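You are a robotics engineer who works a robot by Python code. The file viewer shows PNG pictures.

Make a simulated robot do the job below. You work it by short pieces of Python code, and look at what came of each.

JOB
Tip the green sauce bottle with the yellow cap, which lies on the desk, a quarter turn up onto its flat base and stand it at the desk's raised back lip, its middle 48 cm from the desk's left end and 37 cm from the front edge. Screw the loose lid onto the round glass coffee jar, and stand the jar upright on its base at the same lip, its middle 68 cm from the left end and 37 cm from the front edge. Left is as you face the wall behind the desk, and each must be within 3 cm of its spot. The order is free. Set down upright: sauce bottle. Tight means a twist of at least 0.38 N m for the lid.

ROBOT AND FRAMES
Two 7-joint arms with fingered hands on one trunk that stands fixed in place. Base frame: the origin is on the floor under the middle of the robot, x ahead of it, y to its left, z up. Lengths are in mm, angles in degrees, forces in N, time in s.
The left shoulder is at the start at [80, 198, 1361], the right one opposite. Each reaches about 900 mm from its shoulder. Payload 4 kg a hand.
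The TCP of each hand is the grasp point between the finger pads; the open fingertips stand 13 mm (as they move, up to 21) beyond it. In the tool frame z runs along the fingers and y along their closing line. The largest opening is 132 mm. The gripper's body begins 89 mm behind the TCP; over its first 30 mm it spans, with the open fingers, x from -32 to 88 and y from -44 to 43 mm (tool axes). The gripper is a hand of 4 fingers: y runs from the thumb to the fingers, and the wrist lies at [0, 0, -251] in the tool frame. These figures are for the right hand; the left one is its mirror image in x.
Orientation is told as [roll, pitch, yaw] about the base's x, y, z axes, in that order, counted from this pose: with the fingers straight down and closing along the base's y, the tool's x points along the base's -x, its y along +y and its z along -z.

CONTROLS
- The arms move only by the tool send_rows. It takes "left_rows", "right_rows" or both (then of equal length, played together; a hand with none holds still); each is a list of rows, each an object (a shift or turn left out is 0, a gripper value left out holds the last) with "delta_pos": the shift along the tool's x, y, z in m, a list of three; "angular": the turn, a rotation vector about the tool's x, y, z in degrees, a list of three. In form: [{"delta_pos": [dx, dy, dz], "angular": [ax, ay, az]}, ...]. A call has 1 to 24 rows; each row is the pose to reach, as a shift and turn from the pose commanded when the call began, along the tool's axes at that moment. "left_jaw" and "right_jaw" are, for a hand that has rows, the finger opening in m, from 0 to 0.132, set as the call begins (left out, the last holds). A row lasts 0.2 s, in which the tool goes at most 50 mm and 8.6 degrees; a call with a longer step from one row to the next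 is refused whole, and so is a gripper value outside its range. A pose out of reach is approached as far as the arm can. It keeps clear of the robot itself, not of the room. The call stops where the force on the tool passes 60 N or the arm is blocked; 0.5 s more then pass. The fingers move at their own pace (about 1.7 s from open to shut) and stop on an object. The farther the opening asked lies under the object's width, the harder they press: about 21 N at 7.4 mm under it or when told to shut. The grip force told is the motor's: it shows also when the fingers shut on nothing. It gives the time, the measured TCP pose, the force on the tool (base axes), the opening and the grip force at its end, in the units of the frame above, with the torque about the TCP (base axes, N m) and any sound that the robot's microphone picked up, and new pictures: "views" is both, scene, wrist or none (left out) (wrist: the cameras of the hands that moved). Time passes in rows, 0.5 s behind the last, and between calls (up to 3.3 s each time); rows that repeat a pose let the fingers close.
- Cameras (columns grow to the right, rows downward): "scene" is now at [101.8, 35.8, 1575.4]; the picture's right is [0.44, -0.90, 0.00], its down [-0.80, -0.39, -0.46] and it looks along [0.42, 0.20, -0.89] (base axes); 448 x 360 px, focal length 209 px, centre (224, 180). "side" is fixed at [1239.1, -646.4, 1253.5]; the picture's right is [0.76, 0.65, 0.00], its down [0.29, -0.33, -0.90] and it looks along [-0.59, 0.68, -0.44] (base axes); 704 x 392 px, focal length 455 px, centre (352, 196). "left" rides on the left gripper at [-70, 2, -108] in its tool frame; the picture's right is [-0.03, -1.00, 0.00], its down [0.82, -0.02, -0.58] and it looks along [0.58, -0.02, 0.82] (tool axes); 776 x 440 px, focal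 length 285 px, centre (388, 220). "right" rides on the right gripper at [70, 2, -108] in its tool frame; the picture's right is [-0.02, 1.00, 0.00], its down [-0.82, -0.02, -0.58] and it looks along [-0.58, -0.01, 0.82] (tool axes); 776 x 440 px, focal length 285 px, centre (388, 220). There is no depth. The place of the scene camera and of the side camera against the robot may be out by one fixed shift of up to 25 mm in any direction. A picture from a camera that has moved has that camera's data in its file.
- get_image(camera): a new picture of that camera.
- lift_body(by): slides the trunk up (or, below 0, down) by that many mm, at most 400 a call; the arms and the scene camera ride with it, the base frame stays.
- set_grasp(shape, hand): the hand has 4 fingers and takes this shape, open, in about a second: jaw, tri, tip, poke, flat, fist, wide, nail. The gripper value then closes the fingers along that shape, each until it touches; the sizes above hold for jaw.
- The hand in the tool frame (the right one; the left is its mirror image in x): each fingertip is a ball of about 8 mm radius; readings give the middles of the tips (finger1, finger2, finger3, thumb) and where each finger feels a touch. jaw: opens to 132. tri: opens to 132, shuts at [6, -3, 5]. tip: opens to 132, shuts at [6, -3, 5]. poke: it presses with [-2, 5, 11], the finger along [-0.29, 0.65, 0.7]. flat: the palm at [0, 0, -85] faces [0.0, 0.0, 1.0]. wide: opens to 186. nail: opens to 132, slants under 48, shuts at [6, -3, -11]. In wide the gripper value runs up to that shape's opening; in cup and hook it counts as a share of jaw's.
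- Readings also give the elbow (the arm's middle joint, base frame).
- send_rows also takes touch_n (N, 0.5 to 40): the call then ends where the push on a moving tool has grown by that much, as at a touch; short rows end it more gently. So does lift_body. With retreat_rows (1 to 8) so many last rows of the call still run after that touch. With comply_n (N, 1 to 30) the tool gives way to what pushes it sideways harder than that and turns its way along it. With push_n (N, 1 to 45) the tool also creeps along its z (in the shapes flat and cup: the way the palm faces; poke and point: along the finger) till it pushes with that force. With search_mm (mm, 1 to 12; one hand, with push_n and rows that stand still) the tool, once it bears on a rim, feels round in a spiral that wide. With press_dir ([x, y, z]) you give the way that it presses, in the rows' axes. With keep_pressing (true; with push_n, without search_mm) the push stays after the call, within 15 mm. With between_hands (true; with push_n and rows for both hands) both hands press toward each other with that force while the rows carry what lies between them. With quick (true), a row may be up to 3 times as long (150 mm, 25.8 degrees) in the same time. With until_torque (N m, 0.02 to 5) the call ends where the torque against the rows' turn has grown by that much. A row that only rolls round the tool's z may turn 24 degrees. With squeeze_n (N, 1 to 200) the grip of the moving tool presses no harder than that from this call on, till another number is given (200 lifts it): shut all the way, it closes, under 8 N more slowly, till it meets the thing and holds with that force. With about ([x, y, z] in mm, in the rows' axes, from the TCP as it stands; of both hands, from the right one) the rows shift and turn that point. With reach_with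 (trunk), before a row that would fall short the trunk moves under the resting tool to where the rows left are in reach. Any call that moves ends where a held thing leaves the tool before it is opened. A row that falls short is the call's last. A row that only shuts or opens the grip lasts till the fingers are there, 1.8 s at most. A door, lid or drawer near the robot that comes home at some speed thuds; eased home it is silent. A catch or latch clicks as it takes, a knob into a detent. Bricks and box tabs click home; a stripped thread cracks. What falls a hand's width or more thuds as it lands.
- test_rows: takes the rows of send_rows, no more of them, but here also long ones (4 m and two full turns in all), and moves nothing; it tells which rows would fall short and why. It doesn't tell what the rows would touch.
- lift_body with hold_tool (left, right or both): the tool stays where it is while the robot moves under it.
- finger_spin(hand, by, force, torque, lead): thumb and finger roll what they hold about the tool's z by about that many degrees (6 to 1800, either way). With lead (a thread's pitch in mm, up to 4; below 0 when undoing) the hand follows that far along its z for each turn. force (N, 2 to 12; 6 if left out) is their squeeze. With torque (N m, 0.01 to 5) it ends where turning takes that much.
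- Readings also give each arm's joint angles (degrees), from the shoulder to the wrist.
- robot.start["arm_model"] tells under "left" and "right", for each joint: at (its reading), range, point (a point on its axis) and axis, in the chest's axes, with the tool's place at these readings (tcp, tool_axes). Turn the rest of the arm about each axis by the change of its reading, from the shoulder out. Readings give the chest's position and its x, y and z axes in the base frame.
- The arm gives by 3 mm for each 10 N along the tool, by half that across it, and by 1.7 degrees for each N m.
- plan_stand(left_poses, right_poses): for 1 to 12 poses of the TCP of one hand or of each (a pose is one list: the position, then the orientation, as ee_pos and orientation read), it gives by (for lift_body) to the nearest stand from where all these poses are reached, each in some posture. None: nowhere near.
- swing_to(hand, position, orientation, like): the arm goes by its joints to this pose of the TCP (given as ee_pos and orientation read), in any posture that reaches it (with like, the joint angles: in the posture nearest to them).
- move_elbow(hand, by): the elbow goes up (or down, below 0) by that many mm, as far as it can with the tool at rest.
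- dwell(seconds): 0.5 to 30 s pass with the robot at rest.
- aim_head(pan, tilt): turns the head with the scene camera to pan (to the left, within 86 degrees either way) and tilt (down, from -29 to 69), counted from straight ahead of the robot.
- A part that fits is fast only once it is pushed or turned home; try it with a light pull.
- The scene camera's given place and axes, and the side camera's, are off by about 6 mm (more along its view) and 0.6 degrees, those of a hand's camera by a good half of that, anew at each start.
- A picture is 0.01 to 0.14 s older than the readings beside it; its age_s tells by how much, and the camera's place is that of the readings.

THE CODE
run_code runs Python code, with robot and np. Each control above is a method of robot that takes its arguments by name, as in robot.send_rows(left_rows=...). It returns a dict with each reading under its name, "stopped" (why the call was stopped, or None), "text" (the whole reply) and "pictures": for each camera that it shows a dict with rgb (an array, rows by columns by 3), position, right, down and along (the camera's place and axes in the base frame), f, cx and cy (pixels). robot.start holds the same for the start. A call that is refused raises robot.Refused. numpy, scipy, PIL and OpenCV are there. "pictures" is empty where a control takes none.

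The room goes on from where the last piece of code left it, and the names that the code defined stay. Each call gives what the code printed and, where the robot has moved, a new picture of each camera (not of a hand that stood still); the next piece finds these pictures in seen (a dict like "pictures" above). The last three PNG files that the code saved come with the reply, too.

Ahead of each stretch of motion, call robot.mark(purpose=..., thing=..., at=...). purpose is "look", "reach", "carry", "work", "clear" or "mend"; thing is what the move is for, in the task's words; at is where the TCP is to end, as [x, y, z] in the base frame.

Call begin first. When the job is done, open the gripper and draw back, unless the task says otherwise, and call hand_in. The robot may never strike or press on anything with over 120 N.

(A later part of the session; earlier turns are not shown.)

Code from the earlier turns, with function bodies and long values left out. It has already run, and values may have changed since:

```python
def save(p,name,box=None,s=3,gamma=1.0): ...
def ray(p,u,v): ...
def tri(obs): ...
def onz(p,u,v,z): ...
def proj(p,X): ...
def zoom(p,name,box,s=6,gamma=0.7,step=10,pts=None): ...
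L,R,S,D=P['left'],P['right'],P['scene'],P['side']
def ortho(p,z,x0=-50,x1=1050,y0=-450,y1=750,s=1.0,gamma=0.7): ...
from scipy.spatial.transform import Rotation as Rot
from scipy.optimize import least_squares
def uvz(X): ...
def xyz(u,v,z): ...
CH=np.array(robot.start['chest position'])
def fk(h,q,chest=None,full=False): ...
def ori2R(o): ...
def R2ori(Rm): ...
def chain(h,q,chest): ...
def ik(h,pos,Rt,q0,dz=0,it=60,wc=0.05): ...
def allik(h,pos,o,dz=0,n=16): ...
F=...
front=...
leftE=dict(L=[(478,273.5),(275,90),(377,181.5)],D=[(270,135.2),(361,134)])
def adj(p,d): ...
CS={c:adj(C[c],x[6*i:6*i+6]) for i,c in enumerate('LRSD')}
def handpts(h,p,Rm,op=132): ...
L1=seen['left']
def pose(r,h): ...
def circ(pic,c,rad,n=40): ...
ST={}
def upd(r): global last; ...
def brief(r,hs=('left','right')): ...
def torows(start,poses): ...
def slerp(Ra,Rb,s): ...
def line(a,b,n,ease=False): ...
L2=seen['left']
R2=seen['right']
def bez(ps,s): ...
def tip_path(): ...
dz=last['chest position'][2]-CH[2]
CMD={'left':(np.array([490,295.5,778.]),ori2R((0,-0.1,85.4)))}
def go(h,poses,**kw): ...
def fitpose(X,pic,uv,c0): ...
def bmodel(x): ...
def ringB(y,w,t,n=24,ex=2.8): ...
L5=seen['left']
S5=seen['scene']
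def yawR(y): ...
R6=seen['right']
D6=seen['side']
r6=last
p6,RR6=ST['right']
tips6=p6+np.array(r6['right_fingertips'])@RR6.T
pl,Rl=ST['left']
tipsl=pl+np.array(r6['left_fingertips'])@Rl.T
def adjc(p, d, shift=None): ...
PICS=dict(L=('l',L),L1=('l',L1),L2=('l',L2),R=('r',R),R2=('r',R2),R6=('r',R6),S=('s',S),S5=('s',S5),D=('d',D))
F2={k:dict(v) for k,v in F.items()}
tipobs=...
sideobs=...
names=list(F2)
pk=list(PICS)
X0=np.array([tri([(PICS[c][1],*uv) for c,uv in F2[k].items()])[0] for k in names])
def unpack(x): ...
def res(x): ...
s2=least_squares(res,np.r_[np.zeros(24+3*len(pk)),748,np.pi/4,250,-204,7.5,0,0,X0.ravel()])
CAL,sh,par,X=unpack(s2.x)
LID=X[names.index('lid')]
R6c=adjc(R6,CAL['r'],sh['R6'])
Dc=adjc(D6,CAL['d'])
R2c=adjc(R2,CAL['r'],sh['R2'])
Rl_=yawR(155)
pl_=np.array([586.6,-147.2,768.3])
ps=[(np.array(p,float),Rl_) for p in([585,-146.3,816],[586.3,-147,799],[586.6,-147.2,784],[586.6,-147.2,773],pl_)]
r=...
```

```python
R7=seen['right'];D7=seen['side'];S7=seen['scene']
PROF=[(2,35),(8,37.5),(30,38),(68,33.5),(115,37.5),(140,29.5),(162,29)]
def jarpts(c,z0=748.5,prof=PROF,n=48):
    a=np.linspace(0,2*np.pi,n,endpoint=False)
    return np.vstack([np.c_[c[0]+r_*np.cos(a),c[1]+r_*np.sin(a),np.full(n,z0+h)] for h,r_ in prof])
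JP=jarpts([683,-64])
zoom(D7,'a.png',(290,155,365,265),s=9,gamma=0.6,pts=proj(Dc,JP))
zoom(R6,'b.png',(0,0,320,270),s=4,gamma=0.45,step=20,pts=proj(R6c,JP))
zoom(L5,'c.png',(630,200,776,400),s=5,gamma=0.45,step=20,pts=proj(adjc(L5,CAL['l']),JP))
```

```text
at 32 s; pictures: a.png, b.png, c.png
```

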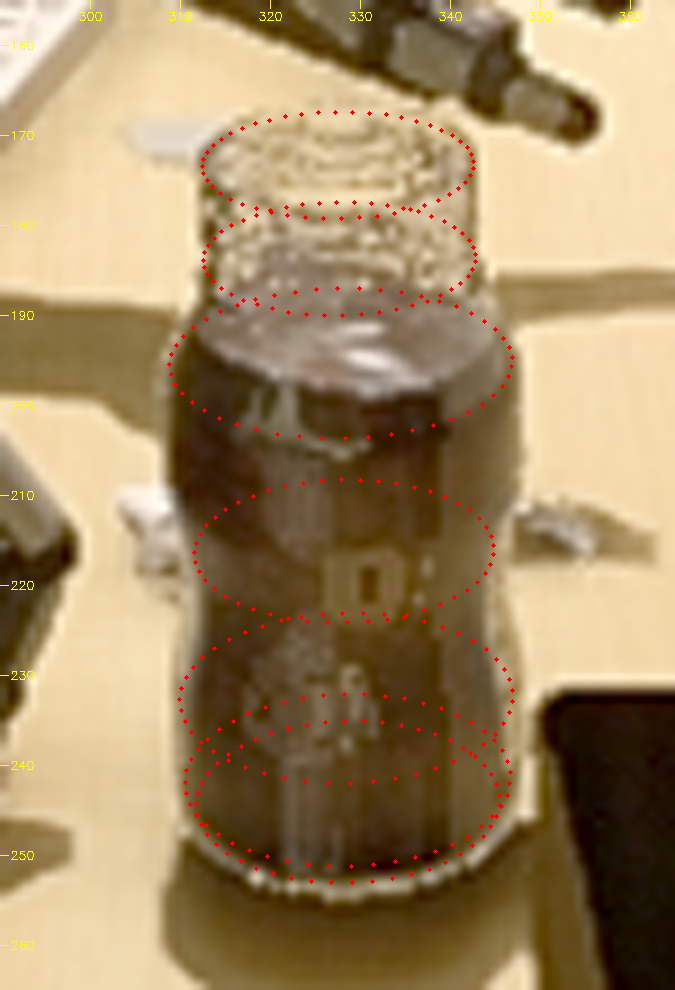

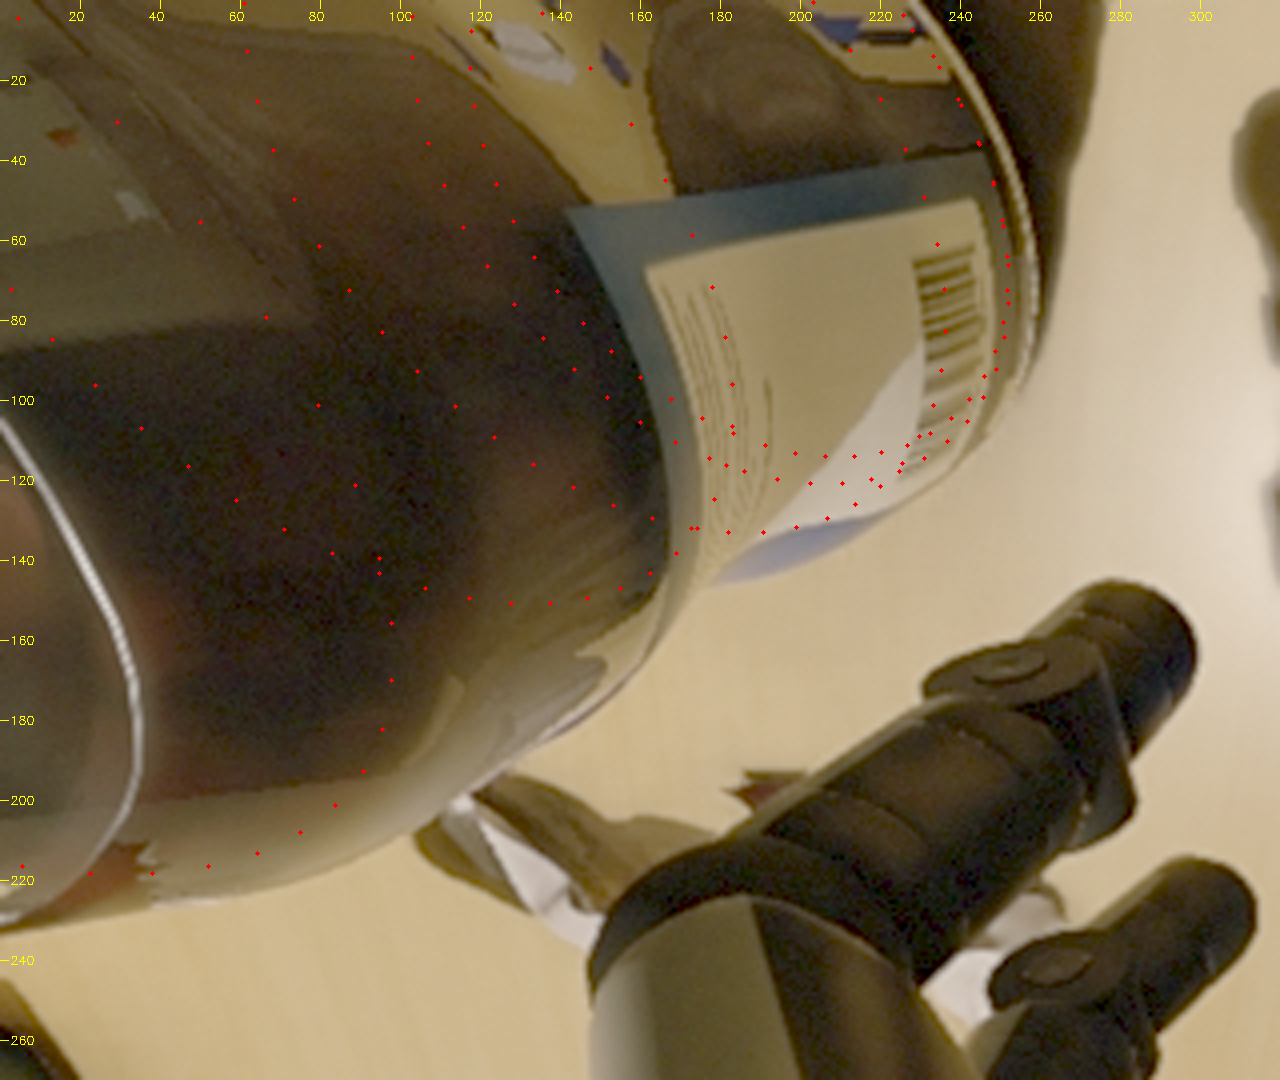

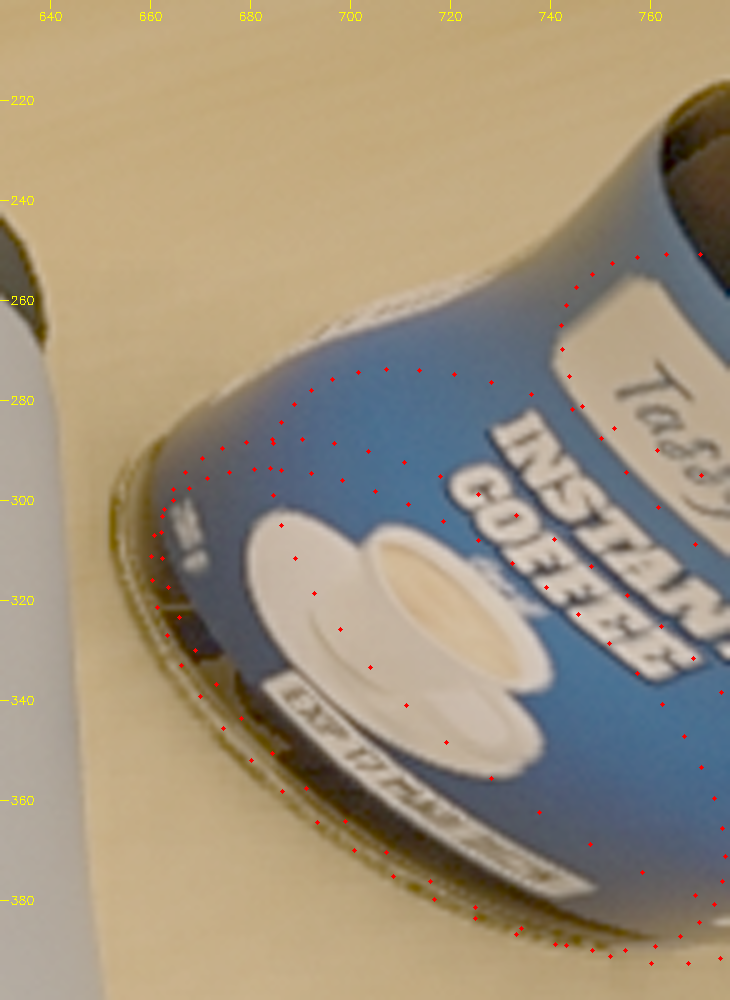

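```python
st=CMD['right'];ph=np.array([684.5,-64,966.]);n=16;path=[]
for i in range(1,n+1):
    s=i/n;e=0.35*s+0.65*(1-np.cos(np.pi*s))/2
    p=bez([st[0],st[0]+[-4,-4,130],[585,-150,990],[630,-110,990],ph],e)
    w=np.clip((s-0.3)/0.7,0,1);w=0.5*w+0.5*(1-np.cos(np.pi*w))/2
    path.append((p,yawR(155+57*w)))
q=np.array(last['right_joint angles'])
for p,Rm in path:
    q,e,a,pts=ik('right',p,Rm,q,dz,it=25,wc=0.02);hp=handpts('right',p,Rm,60)
    low=hp[hp[:,2]<920]
    print(p.round(),q.round(),round(e,1),'to jar axis',np.linalg.norm(low[:,:2]-[683.5,-64],axis=1).min().round() if len(low) else '-')
screw=[(np.array([684.5,-64,928.]),yawR(212))]+[(np.array([684.5,-64,922.]),yawR(212-a)) for a in(60,120,180,240,300,320)]
t=robot.test_rows(right_rows=torows(st,path+screw))['text'];print(t)
if t.startswith('every'):
    robot.mark(purpose='carry',thing='loose lid',at=[683.5,-64,965])
    r=go('right',path);print(r['right_fingertips'])
```

```text
[ 586. -148.  783.] [  -6.   11.   60.   27.  139.  121. -101.] 0.0 to jar axis 73.0
[ 586. -148.  803.] [  -6.   10.   63.   27.  136.  125. -103.] 0.0 to jar axis 74.0
[ 585. -148.  827.] [  -5.   11.   66.   26.  134.  129. -106.] 0.0 to jar axis 74.0
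[ 586. -148.  854.] [  -6.   11.   71.   23.  131.  132. -108.] 0.0 to jar axis 76.0
[ 587. -147.  882.] [  -6.   13.   74.   19.  129.  136. -111.] 0.0 to jar axis 75.0
[ 590. -145.  909.] [  -6.   16.   77.   15.  127.  139. -116.] 0.0 to jar axis 70.0
[ 595. -141.  933.] [  -6.   20.   79.   11.  126.  140. -121.] 0.0 to jar axis 64.0
[ 602. -135.  952.] [  -7.   25.   78.    7.  125.  141. -127.] 0.0 to jar axis -
[ 611. -127.  965.] [  -8.   30.   75.    5.  125.  142. -132.] 0.0 to jar axis -
[ 622. -117.  974.] [  -8.   35.   70.    4.  125.  141. -137.] 0.0 to jar axis -
[ 635. -107.  977.] [  -9.   40.   65.    3.  127.  139. -141.] 0.0 to jar axis -
[647. -96. 977.] [ -10.   46.   58.    4.  128.  137. -145.] 0.0 to jar axis -
[659. -85. 975.] [ -11.   51.   51.    4.  130.  134. -149.] 0.0 to jar axis -
[670. -76. 972.] [ -12.   55.   44.    5.  132.  132. -151.] 0.0 to jar axis -
[678. -69. 969.] [ -12.   59.   37.    6.  133.  129. -153.] 0.0 to jar axis -
[684. -64. 966.] [ -12.   63.   32.    7.  135.  128. -155.] 0.0 to jar axis -
every row is in reach
right fingertips at the last pose, as now bent (base frame): [[719.0, -56.0, 916.0], [707.0, -90.0, 916.0], [647.0, -71.0, 916.0], [657.0, -35.0, 916.0]]
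t 36.8 stopped None chest [4.0, -0.7, 1205.2]
right [683.8, -63.8, 965.6] [0.0, -0.1, -147.8] F [-0.3, 0.9, -0.9] T [-0.01, 0.0, -0.02] open 50.1 grip 21.6 q [-12.5, 61.0, 33.9, 10.0, 131.6, 132.3, -158.3] elb [384.5, -131.4, 1172.1]
   right_touch [[16.3, 27.4, 4.2], [-15.8, 26.8, 4.7], [-15.4, -27.1, 5.0], [18.4, -28.4, 5.4]]
   right joints allow a turn about the tool's z of [340.0, -10.0]
[[17.6, 32.0, 4.6], [-18.5, 31.5, 5.5], [-18.3, -31.8, 5.2], [18.7, -32.5, 6.2]]
at 37 s; pictures: scene, right, side
```

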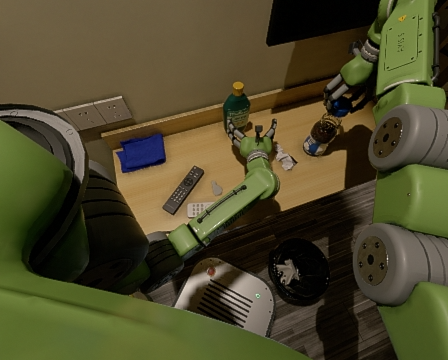

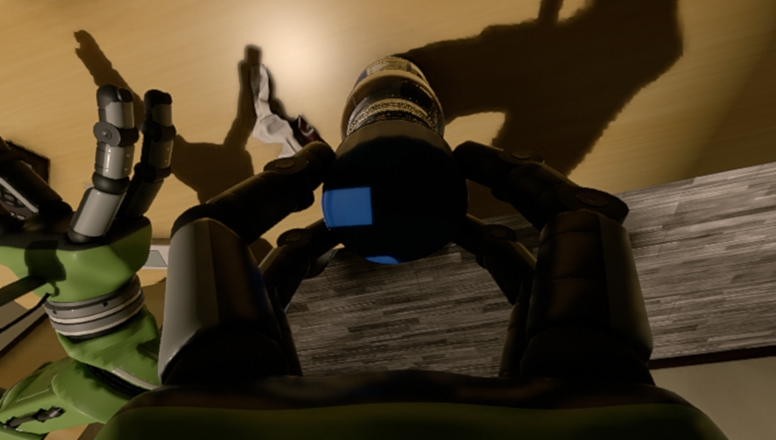

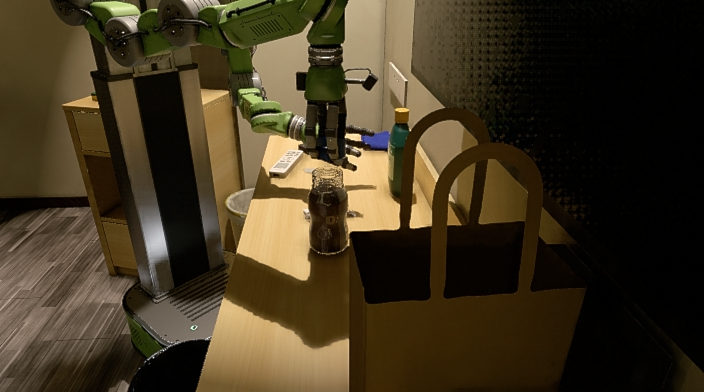

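```python
R8=seen['right'];D8=seen['side'];S8=seen['scene'];r8=last
JC=np.array([684,-64,0.]);Rj=ori2R((0,-82,-3));zj=Rj[:,2]
pj=JC+[0,0,813]-zj*4.5
st=CMD['left'];n=18;path=[]
for i in range(1,n+1):
    s=i/n;e=0.3*s+0.7*(1-np.cos(np.pi*s))/2
    p=bez([st[0],[545,60,860],[540,-70,835],[560,-62,828],pj-zj*70,pj],e)
    w=np.clip(e/0.6,0,1);path.append((p,slerp(st[1],Rj,0.5*w+0.5*(1-np.cos(np.pi*w))/2)))
FP=np.array([[a,b*y,z] for a in(-18,18) for b in(-1,1) for y,z in[(74,5),(70,-20),(60,-50)]])
q=np.array(last['left_joint angles']);dz=last['chest position'][2]-CH[2]
for p,Rm in path:
    q,e,a,pts=ik('left',p,Rm,q,dz,it=25,wc=0.02);fp=p+FP@Rm.T
    print(p.round(),q.round(),round(e,1),'finger gap',(np.linalg.norm(fp[:,:2]-JC[:2],axis=1).min()-48).round(),'zmin',fp[:,2].min().round()-8,'wrist',pts[5].round(),'elb',pts[3].round())
Rf=ori2R((0,-82,18));pf=np.array([778,101,813.])-Rf[:,2]*4.5
t=robot.test_rows(left_rows=torows(st,path+[(pf,Rf)]))['text'];print(t)
```

```text
[575. 153. 871.] [-29. -36.  62.  69.  92.  69. -35.] 0.0 finger gap 121.0 zmin 844.0 wrist [356.  45. 931.] elb [ 87. 194. 935.]
[570. 136. 868.] [-32. -35.  61.  70.  90.  70. -34.] 0.0 finger gap 108.0 zmin 842.0 wrist [349.  32. 928.] elb [ 88. 193. 933.]
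[565. 113. 865.] [-35. -34.  60.  70.  89.  72. -34.] 0.0 finger gap 91.0 zmin 838.0 wrist [340.  15. 923.] elb [ 89. 192. 931.]
[560.  86. 861.] [-39. -33.  58.  69.  87.  73. -33.] 0.0 finger gap 75.0 zmin 834.0 wrist [331.  -2. 917.] elb [ 91. 189. 928.]
[556.  57. 856.] [-42. -31.  56.  69.  86.  72. -31.] 0.0 finger gap 63.0 zmin 829.0 wrist [321. -18. 909.] elb [ 93. 187. 925.]
[553.  28. 851.] [-44. -30.  54.  68.  86.  69. -29.] 0.0 finger gap 59.0 zmin 824.0 wrist [314. -30. 900.] elb [ 94. 184. 922.]
[554.   1. 845.] [-46. -28.  52.  67.  86.  65. -26.] 0.0 finger gap 63.0 zmin 818.0 wrist [309. -37. 891.] elb [ 96. 182. 919.]
[557. -21. 840.] [-46. -27.  50.  66.  86.  60. -24.] 0.0 finger gap 69.0 zmin 813.0 wrist [310. -40. 882.] elb [ 98. 179. 916.]
[564. -38. 835.] [-45. -25.  49.  65.  87.  54. -21.] 0.0 finger gap 74.0 zmin 809.0 wrist [315. -40. 873.] elb [101. 176. 914.]
[573. -49. 831.] [-44. -23.  47.  64.  87.  49. -19.] 0.0 finger gap 74.0 zmin 805.0 wrist [325. -39. 867.] elb [106. 172. 913.]
[586. -56. 828.] [-43. -20.  46.  61.  87.  47. -18.] 0.0 finger gap 68.0 zmin 801.0 wrist [337. -43. 863.] elb [116. 164. 913.]
[601. -60. 825.] [-42. -16.  45.  59.  87.  45. -16.] 0.0 finger gap 58.0 zmin 798.0 wrist [352. -47. 860.] elb [127. 156. 913.]
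[617. -61. 822.] [-41. -13.  43.  56.  87.  44. -15.] 0.0 finger gap 47.0 zmin 796.0 wrist [368. -48. 857.] elb [138. 148. 915.]
[633. -62. 820.] [-39. -10.  42.  53.  86.  42. -14.] 0.0 finger gap 37.0 zmin 793.0 wrist [384. -49. 855.] elb [150. 141. 917.]
[648. -62. 818.] [-38.  -6.  40.  51.  86.  40. -12.] 0.0 finger gap 31.0 zmin 791.0 wrist [399. -49. 853.] elb [162. 134. 919.]
[661. -63. 816.] [-37.  -3.  39.  48.  85.  39. -10.] 0.0 finger gap 27.0 zmin 790.0 wrist [413. -50. 851.] elb [173. 129. 921.]
[672. -63. 815.] [-36.  -1.  37.  47.  84.  38.  -9.] 0.0 finger gap 26.0 zmin 788.0 wrist [423. -50. 850.] elb [182. 124. 923.]
[680. -64. 814.] [-35.   1.  36.  45.  83.  37.  -8.] 0.0 finger gap 25.0 zmin 787.0 wrist [431. -51. 849.] elb [188. 121. 925.]
every row is in reach
left fingertips at the last pose, as now bent (base frame): [[756.0, 171.0, 831.0], [752.0, 170.0, 795.0], [797.0, 29.0, 795.0], [801.0, 30.0, 830.0]]
at 37 s; pictures: scene, side
```

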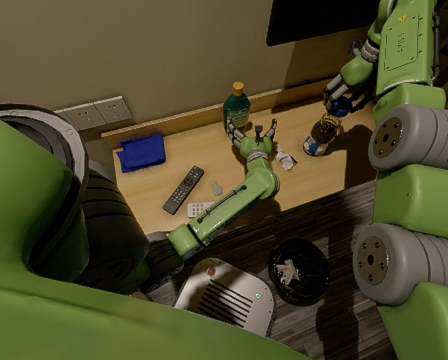

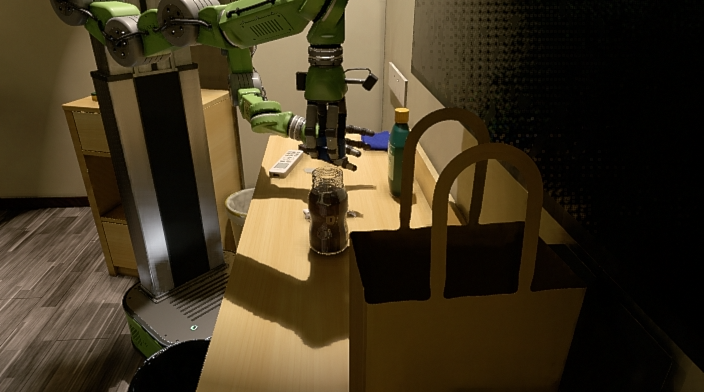

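```python
n=15;path=[]
for i in range(1,n+1):
    s=i/n;e=0.3*s+0.7*(1-np.cos(np.pi*s))/2
    p=bez([st[0],[568,60,860],[555,-70,835],[580,-62,828],pj-zj*60,pj],e)
    w=np.clip(e/0.6,0,1);path.append((p,slerp(st[1],Rj,0.5*w+0.5*(1-np.cos(np.pi*w))/2)))
FP=np.array([[a,b*y,z] for a in(-18,18) for b in(-1,1) for y,z in[(64,5),(66,-20),(58,-50)]])
print([ (np.linalg.norm((p+FP@Rm.T)[:,:2]-JC[:2],axis=1).min()-48).round() for p,Rm in path])
robot.mark(purpose='reach',thing='coffee jar',at=pj.round(1).tolist())
r=go('left',path,left_jaw=0.112);print(r['left_fingertips']);brief(r,['right'])
```

```text
[np.float64(127.0), np.float64(108.0), np.float64(84.0), np.float64(62.0), np.float64(49.0), np.float64(49.0), np.float64(54.0), np.float64(56.0), np.float64(52.0), np.float64(43.0), np.float64(32.0), np.float64(23.0), np.float64(18.0), np.float64(16.0), np.float64(16.0)]
t 40.3 stopped None chest [4.4, -0.5, 1206.2]
left [676.7, -64.7, 813.1] [0.2, -82.2, -3.3] F [0.7, -0.4, -0.2] T [0.01, -0.02, 0.01] open 109.2 grip 0.1 q [-35.7, -0.6, 37.8, 44.8, 82.0, 37.5, -6.8] elb [183.3, 120.9, 924.0]
   right_touch [[16.4, 27.9, 4.6], [-17.0, 26.7, 5.1], [-16.1, -26.8, 5.2], [16.9, -29.4, 5.2]]
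   left joints allow a turn about the tool's z of [190.0, -190.0]
[[-17.7, 63.2, 5.3], [18.0, 63.6, 5.6], [17.7, -64.8, 5.6], [-18.5, -63.4, 4.5]]
t 40.3 stopped None chest [4.4, -0.5, 1206.2]
right [684.1, -64.2, 965.3] [-0.1, -0.1, -147.8] F [0.0, 0.2, -0.3] T [-0.02, -0.02, -0.02] open 49.9 grip 21.3 q [-12.5, 60.8, 34.1, 9.9, 131.5, 132.4, -158.3] elb [383.8, -127.1, 1176.6]
   right_touch [[16.4, 27.9, 4.6], [-17.0, 26.7, 5.1], [-16.1, -26.8, 5.2], [16.9, -29.4, 5.2]]
   left joints allow a turn about the tool's z of [190.0, -190.0]
at 40 s; pictures: scene, left, side
```

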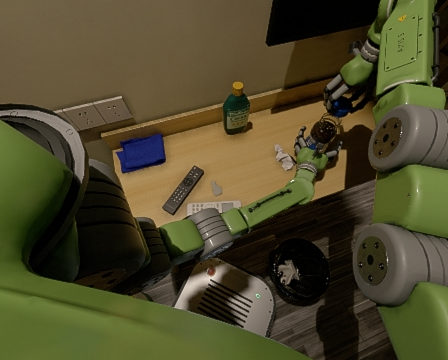

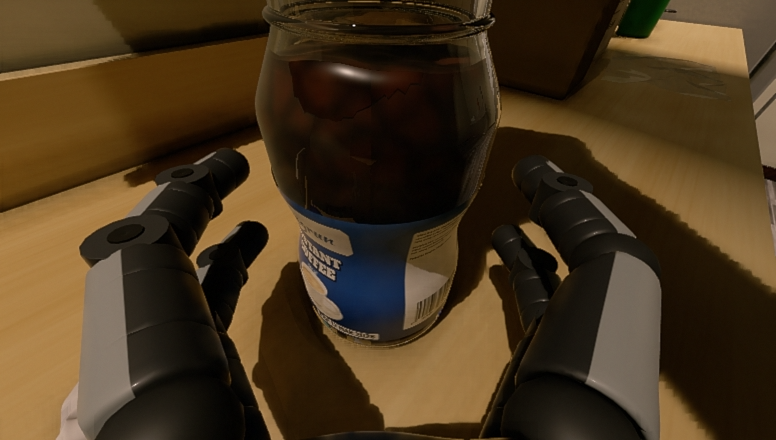

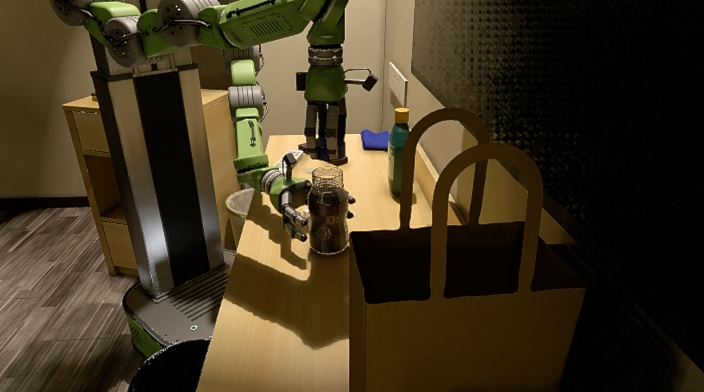

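```python
L9=seen['left'];D9=seen['side']
L9c=adjc(L9,CAL['l'])
def tangent_fit(obs,x0):
    # obs: (pic,u,v,key): the ray touches a vertical cylinder of radius key
    ks=sorted({o[3] for o in obs})
    def f(x):
        out=[]
        for pic,u,v,k in obs:
            o,d=ray(pic,u,v);n=np.array([-d[1],d[0]])/np.linalg.norm(d[:2])
            out.append(abs((x[:2]-o[:2])@n)-x[2+ks.index(k)])
        return out
    s=least_squares(f,np.r_[x0,[35]*len(ks)]);return s.x[:2],dict(zip(ks,s.x[2:].round(1))),np.round(s.fun,1)
zoom(L9,'a.png',(230,0,530,360),s=3,gamma=0.5,step=20,pts=proj(L9c,jarpts([684,-64],prof=[(3,38.5),(30,39.5),(65,35),(110,39.5),(138,31)])))
zoom(R8,'b.png',(320,40,470,170),s=7,gamma=0.5,pts=proj(adjc(R8,CAL['r']),jarpts([684,-64],prof=[(3,38.5),(110,39.5),(138,31),(162,28)])))
```

```text
at 40 s; pictures: a.png, b.png
```

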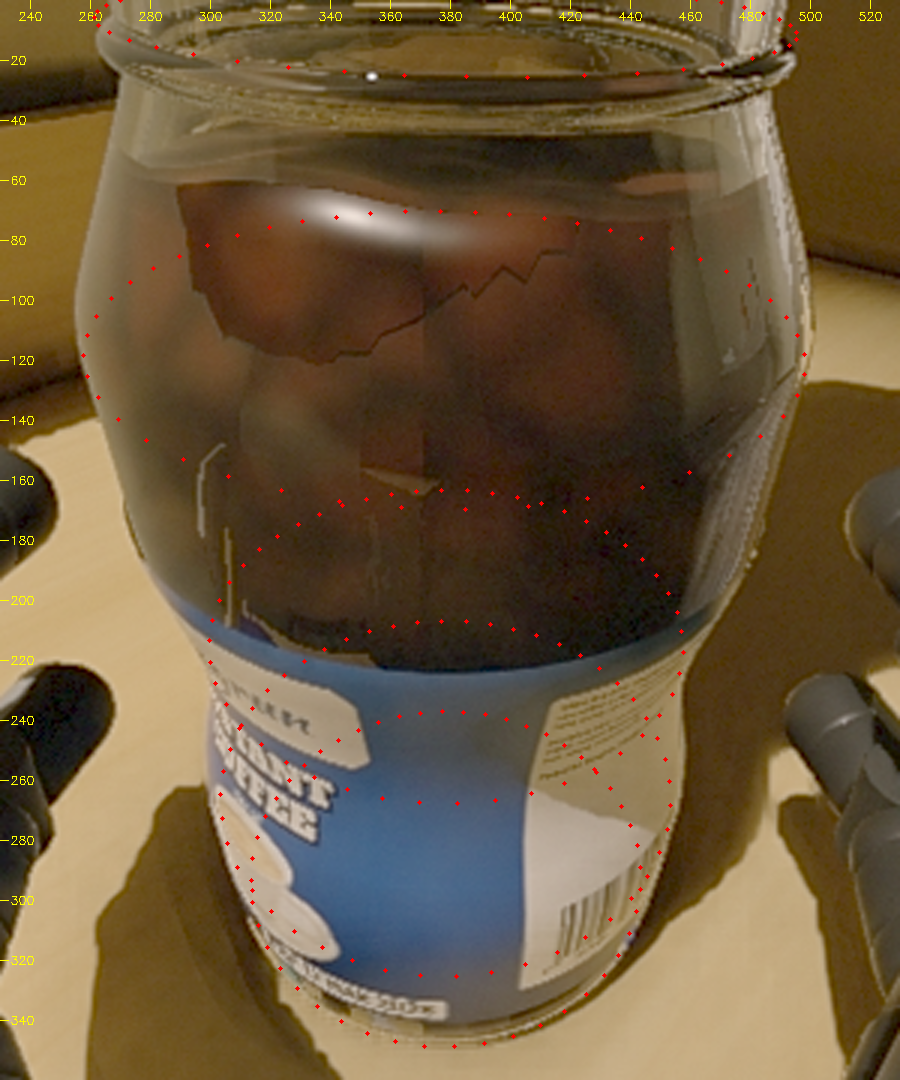

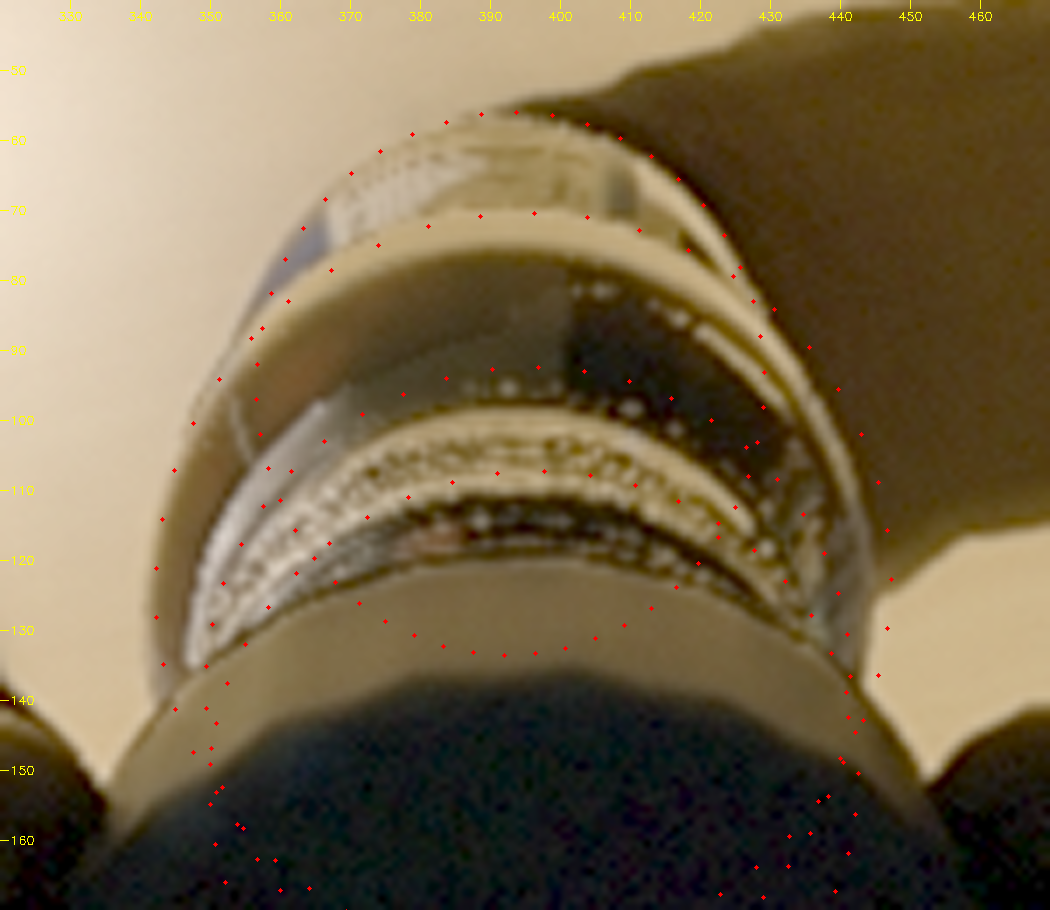

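```python
p0=CMD['left'][0]+[2.3,0.6,-0.5]
r=go('left',[(p0,Rj)]*8,left_jaw=0.0);print(r['left_fingertips'])
```

```text
t 42.4 stopped None chest [4.3, -0.5, 1206.2]
left [678.6, -65.6, 811.9] [0.7, -82.2, -3.8] F [-0.2, 0.7, 0.0] T [0.02, 0.01, -0.04] open 69.3 grip 20.8 q [-35.5, -0.3, 37.7, 44.6, 82.0, 37.3, -6.7] elb [185.4, 124.2, 925.0]
   left_mean force [0.02, 0.12, 0.05]
   left_touch [[-19.3, 37.8, 4.7], [19.2, 38.6, 4.7], [18.1, -37.1, 5.0], [-19.1, -36.5, 5.0]]
   right_mean force [0.12, -0.12, -0.08]
   right_touch [[16.0, 28.1, 5.1], [-15.9, 27.3, 5.4], [-16.1, -27.3, 5.4], [16.1, -29.1, 4.8]]
   left joints allow a turn about the tool's z of [190.0, -190.0]
[[-17.4, 43.0, 4.6], [17.2, 43.7, 5.2], [18.0, -42.8, 5.0], [-18.1, -41.9, 5.1]]
at 42 s; pictures: scene, left, side
```

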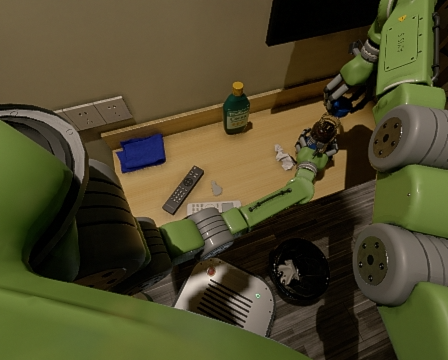

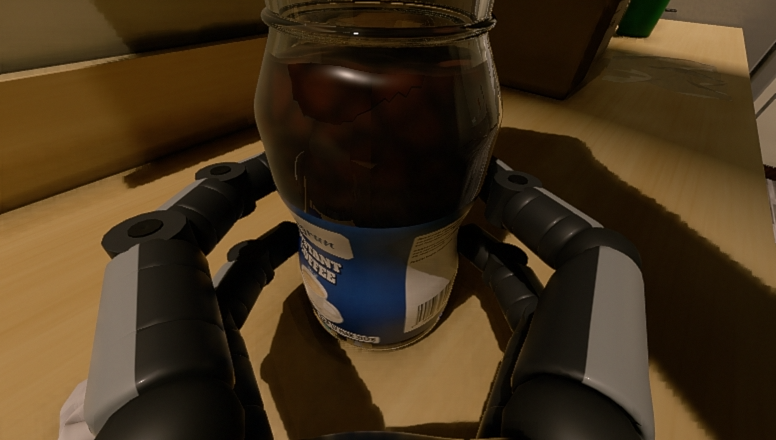

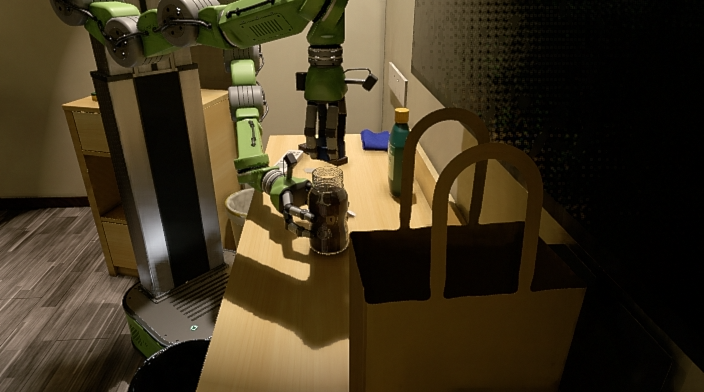

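```python
Rs=CMD['right'][1];cxy=np.array([684.1,-63.9])
robot.mark(purpose='carry',thing='loose lid',at=[683.6,-64,922])
r=go('right',[(np.r_[cxy,z],Rs) for z in(961,956,951,946,942,938,935,932,930,928,926,924,922,920,918,916,914,912)],touch_n=4)
print(r['right_fingertips']);brief(r,['left'])
```

```text
t 46.5 stopped None chest [3.1, -0.2, 1202.3]
right [681.6, -65.6, 910.0] [-0.1, -0.2, -147.8] F [-1.3, -2.0, 1.0] T [0.0, 0.04, 0.0] open 49.9 grip 20.8 q [-12.5, 56.0, 29.8, 16.9, 133.9, 128.8, -155.9] elb [382.2, -131.6, 1132.3]
   left_touch [[-19.3, 37.7, 4.9], [19.0, 38.3, 4.4], [18.2, -38.5, 4.8], [-19.1, -36.8, 5.4]]
   right_touch [[16.0, 27.8, 5.3], [-16.6, 27.3, 4.8], [-16.2, -26.8, 5.4], [17.3, -28.5, 5.2]]
   right joints allow a turn about the tool's z of [340.0, -20.0]
[[17.6, 32.0, 4.6], [-18.3, 32.7, 5.1], [-18.4, -31.3, 4.3], [18.3, -33.0, 4.7]]
t 46.5 stopped None chest [3.1, -0.2, 1202.3]
left [678.8, -65.3, 811.8] [-0.1, -82.1, -2.8] F [0.1, 3.0, 2.4] T [-0.02, 0.01, 0.02] open 67.6 grip 21.3 q [-35.5, -0.5, 38.2, 44.6, 82.6, 37.3, -7.3] elb [185.9, 122.7, 926.6]
   left_touch [[-19.3, 37.7, 4.9], [19.0, 38.3, 4.4], [18.2, -38.5, 4.8], [-19.1, -36.8, 5.4]]
   right_touch [[16.0, 27.8, 5.3], [-16.6, 27.3, 4.8], [-16.2, -26.8, 5.4], [17.3, -28.5, 5.2]]
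   right joints allow a turn about the tool's z of [340.0, -20.0]
at 46 s; pictures: scene, right, side
```

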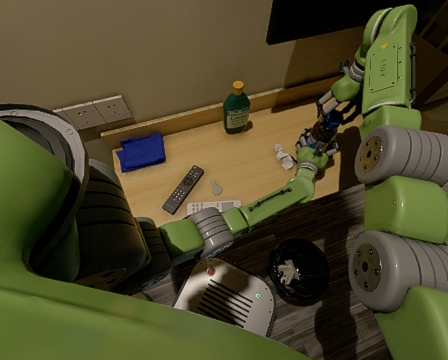

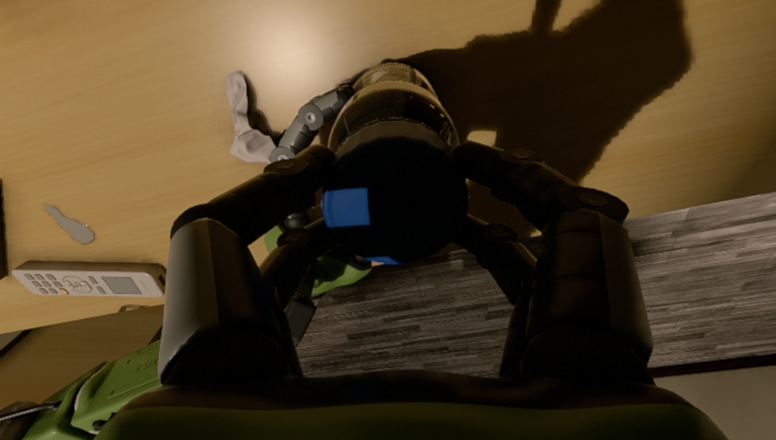

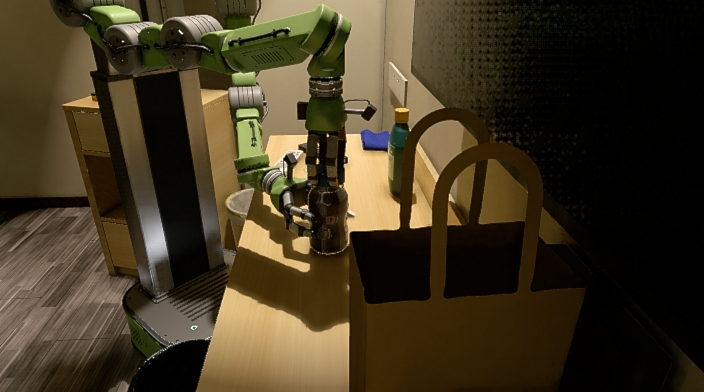

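```python
L10=robot.get_image(camera='left')['pictures']['left'];R10=seen['right'];D10=seen['side']
zoom(L10,'a.png',(200,0,560,140),s=4,gamma=0.45,step=20)
zoom(D10,'b.png',(290,140,370,230),s=10,gamma=0.5)
zoom(R10,'c.png',(290,40,500,280),s=4,gamma=0.4,step=20)
```

```text
at 46 s; pictures: a.png, b.png, c.png
```

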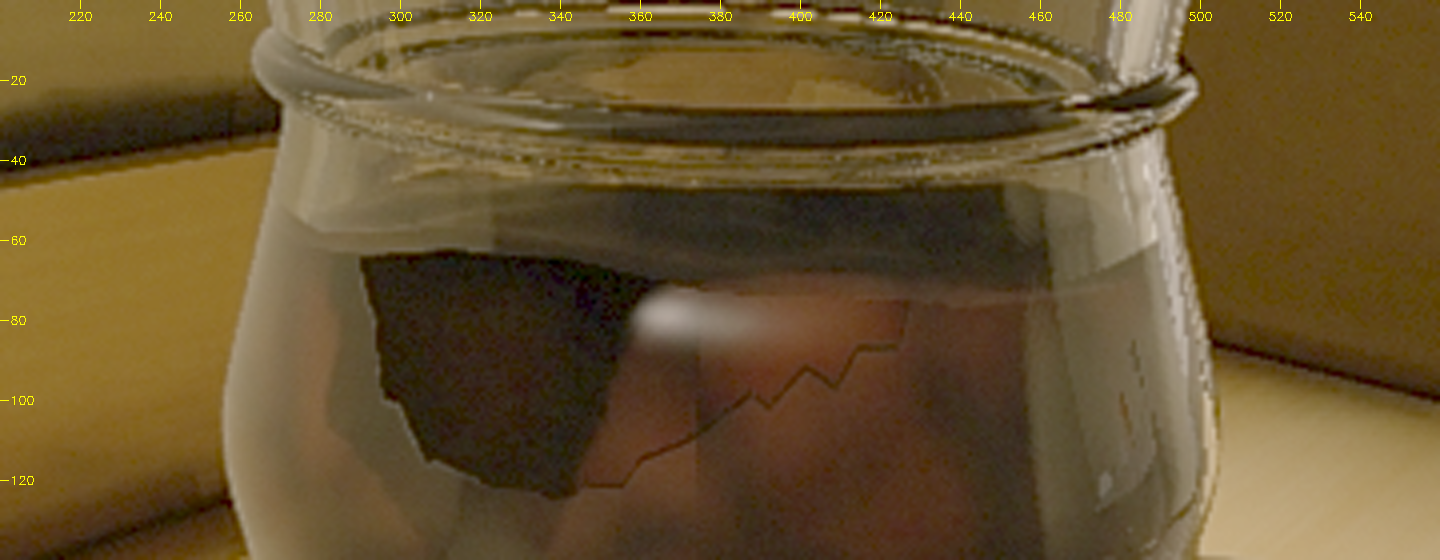

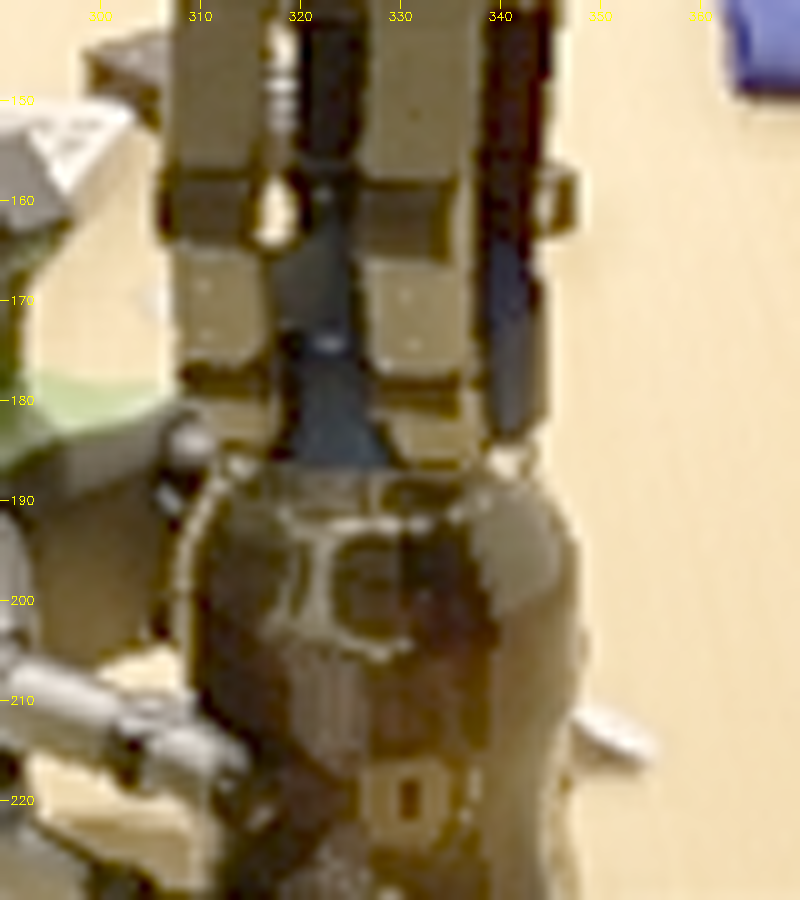

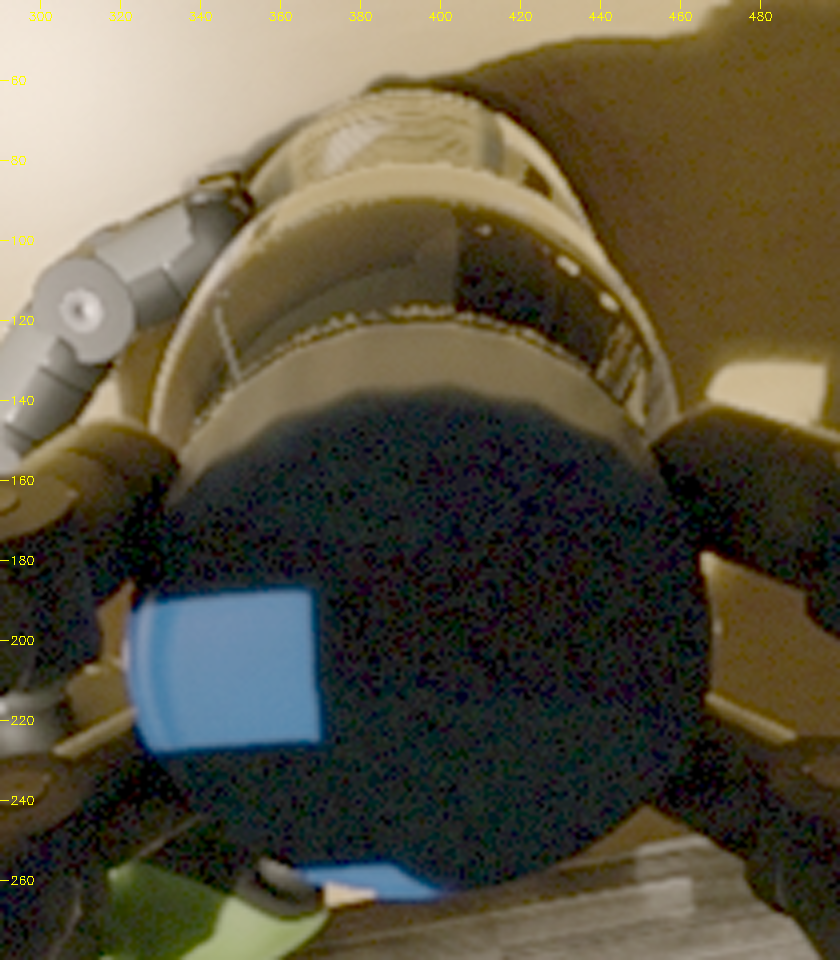

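```python
robot.mark(purpose='work',thing='lid on the coffee jar',at=[682,-65,905])
angs=np.cumsum([4,8]+[12]*17)
r=upd(robot.send_rows(right_rows=[dict(angular=[0,0,float(a)]) for a in angs],push_n=5,until_torque=0.22));brief(r)
```

```text
t 50.9 stopped None chest [3.0, -0.3, 1202.2]
left [678.4, -65.6, 811.7] [0.3, -82.4, -3.5] F [-0.3, 1.8, 2.4] T [0.02, 0.01, -0.11] open 67.6 grip 20.7 q [-35.5, -0.6, 38.2, 44.7, 82.6, 37.1, -7.3] elb [186.5, 123.5, 923.2]
right [683.3, -64.3, 906.2] [0.2, -0.1, -4.0] F [2.5, -2.2, 2.4] T [-0.07, 0.03, 0.06] open 50.0 grip 21.3 q [-12.5, 62.6, 2.0, 46.1, 123.9, 143.0, 50.2] elb [389.8, -127.7, 1088.1]
   left_touch [[-19.0, 37.2, 4.4], [19.7, 38.4, 3.9], [19.4, -38.3, 5.1], [-19.4, -37.0, 5.6]]
   right_touch [[15.8, 28.1, 4.8], [-16.6, 27.4, 4.9], [-16.1, -27.7, 4.8], [17.1, -29.0, 5.3]]
   right joints allow a turn about the tool's z of [120.0, -240.0]
at 51 s; pictures: scene, right, side
```

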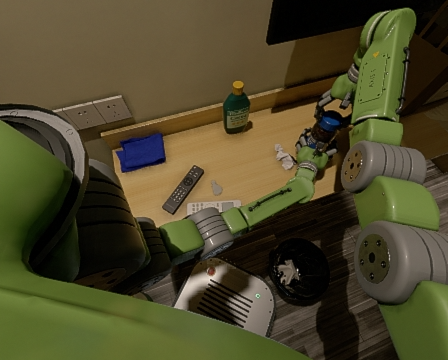

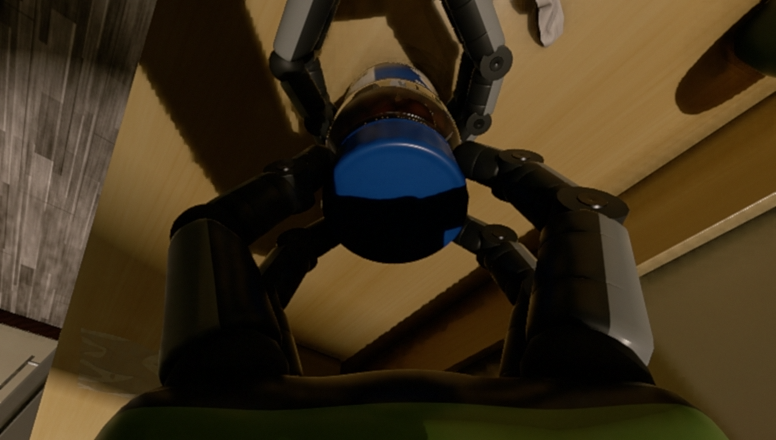

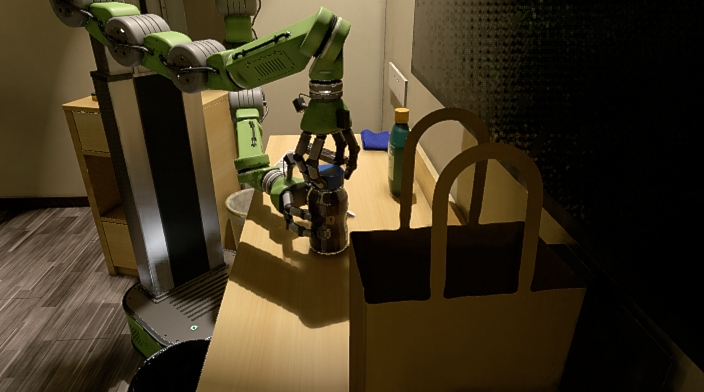

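```python
angs=np.cumsum([5]*23)
r=upd(robot.send_rows(right_rows=[dict(angular=[0,0,float(a)]) for a in angs],push_n=5,until_torque=0.42));brief(r)
```

```text
t 53.5 stopped stopped in row 10 (right hand): the torque grew by the amount asked; the commanded pose is now the measured one chest [2.9, 0.4, 1203.3]
left [678.4, -65.8, 811.7] [-0.1, -82.2, -4.0] F [-1.0, 1.8, 3.5] T [0.01, 0.02, -0.06] open 67.3 grip 20.5 q [-35.1, -1.0, 38.5, 44.9, 83.1, 35.7, -7.1] elb [183.4, 125.7, 922.7]
right [683.0, -65.5, 905.0] [-0.2, -0.2, -48.5] F [0.0, -2.5, 2.0] T [0.0, 0.04, 0.1] open 50.1 grip 21.0 q [-12.6, 64.5, -1.7, 47.9, 123.2, 143.3, 94.5] elb [390.1, -127.9, 1084.5]
   left_touch [[-18.5, 37.3, 4.5], [19.3, 39.0, 4.7], [19.2, -37.3, 5.2], [-19.0, -37.1, 5.5]]
   right_touch [[16.0, 27.0, 4.6], [-17.2, 26.5, 5.2], [-16.1, -27.4, 4.9], [16.7, -29.4, 5.1]]
   right joints allow a turn about the tool's z of [70.0, -280.0]
   stopped in row 10 (right hand) the torque grew by the amount asked; the commanded pose is now the measured one
at 54 s; pictures: scene, right, side
```

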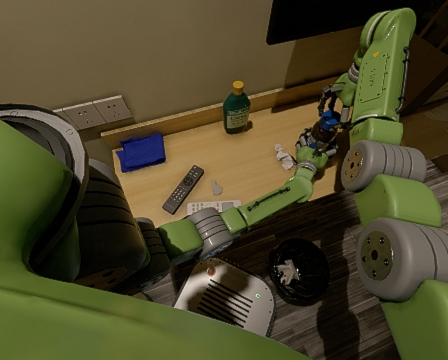

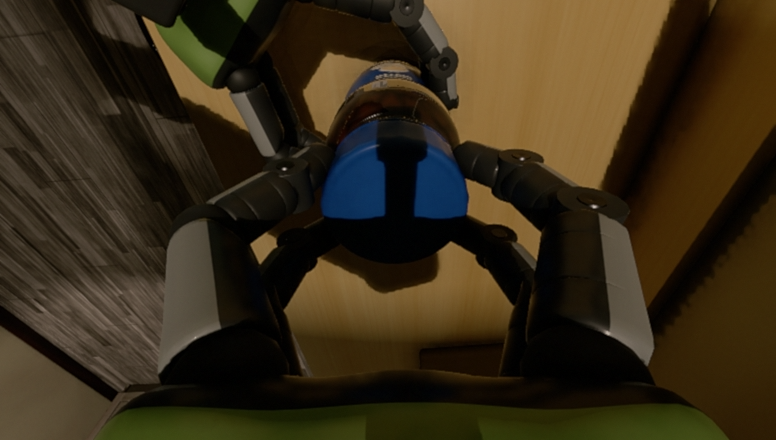

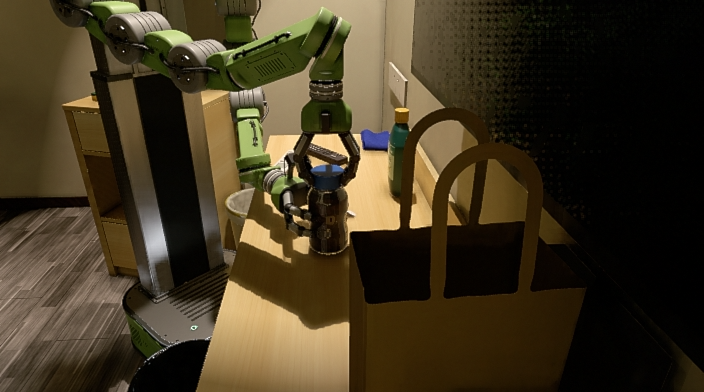

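```python
L11=robot.get_image(camera='left')['pictures']['left']
r=upd(robot.send_rows(right_rows=[dict(angular=[0,0,a]) for a in(1,2,3,3.5,3.5)],until_torque=0.55));brief(r)
L12=robot.get_image(camera='left')['pictures']['left']
im=np.hstack([p['rgb'][0:360,240:520] for p in(L10,L11,L12)])
save(im,'a.png',s=2,gamma=0.55)
```

```text
t 55.9 stopped None chest [3.1, 0.6, 1203.4]
left [678.5, -65.7, 811.8] [-0.3, -82.2, -4.2] F [-0.1, 4.1, 4.4] T [0.03, 0.05, -0.48] open 67.3 grip 21.5 q [-34.8, -1.4, 38.7, 45.1, 83.4, 34.7, -7.1] elb [184.2, 126.4, 922.3]
right [683.4, -65.2, 905.1] [0.0, -0.1, -51.5] F [-2.0, -3.0, -0.4] T [-0.02, 0.09, 0.55] open 50.1 grip 21.4 q [-12.5, 64.6, -2.0, 48.0, 123.4, 143.3, 97.5] elb [387.3, -126.6, 1086.9]
   left_touch [[-19.2, 38.4, 5.5], [19.2, 38.1, 4.7], [18.7, -37.2, 4.8], [-18.8, -36.1, 5.1]]
   right_touch [[15.8, 28.0, 5.1], [-15.5, 27.3, 4.5], [-15.6, -27.0, 5.1], [16.9, -28.8, 4.4]]
   right joints allow a turn about the tool's z of [70.0, -280.0]
at 56 s; pictures: scene, right, side, a.png
```

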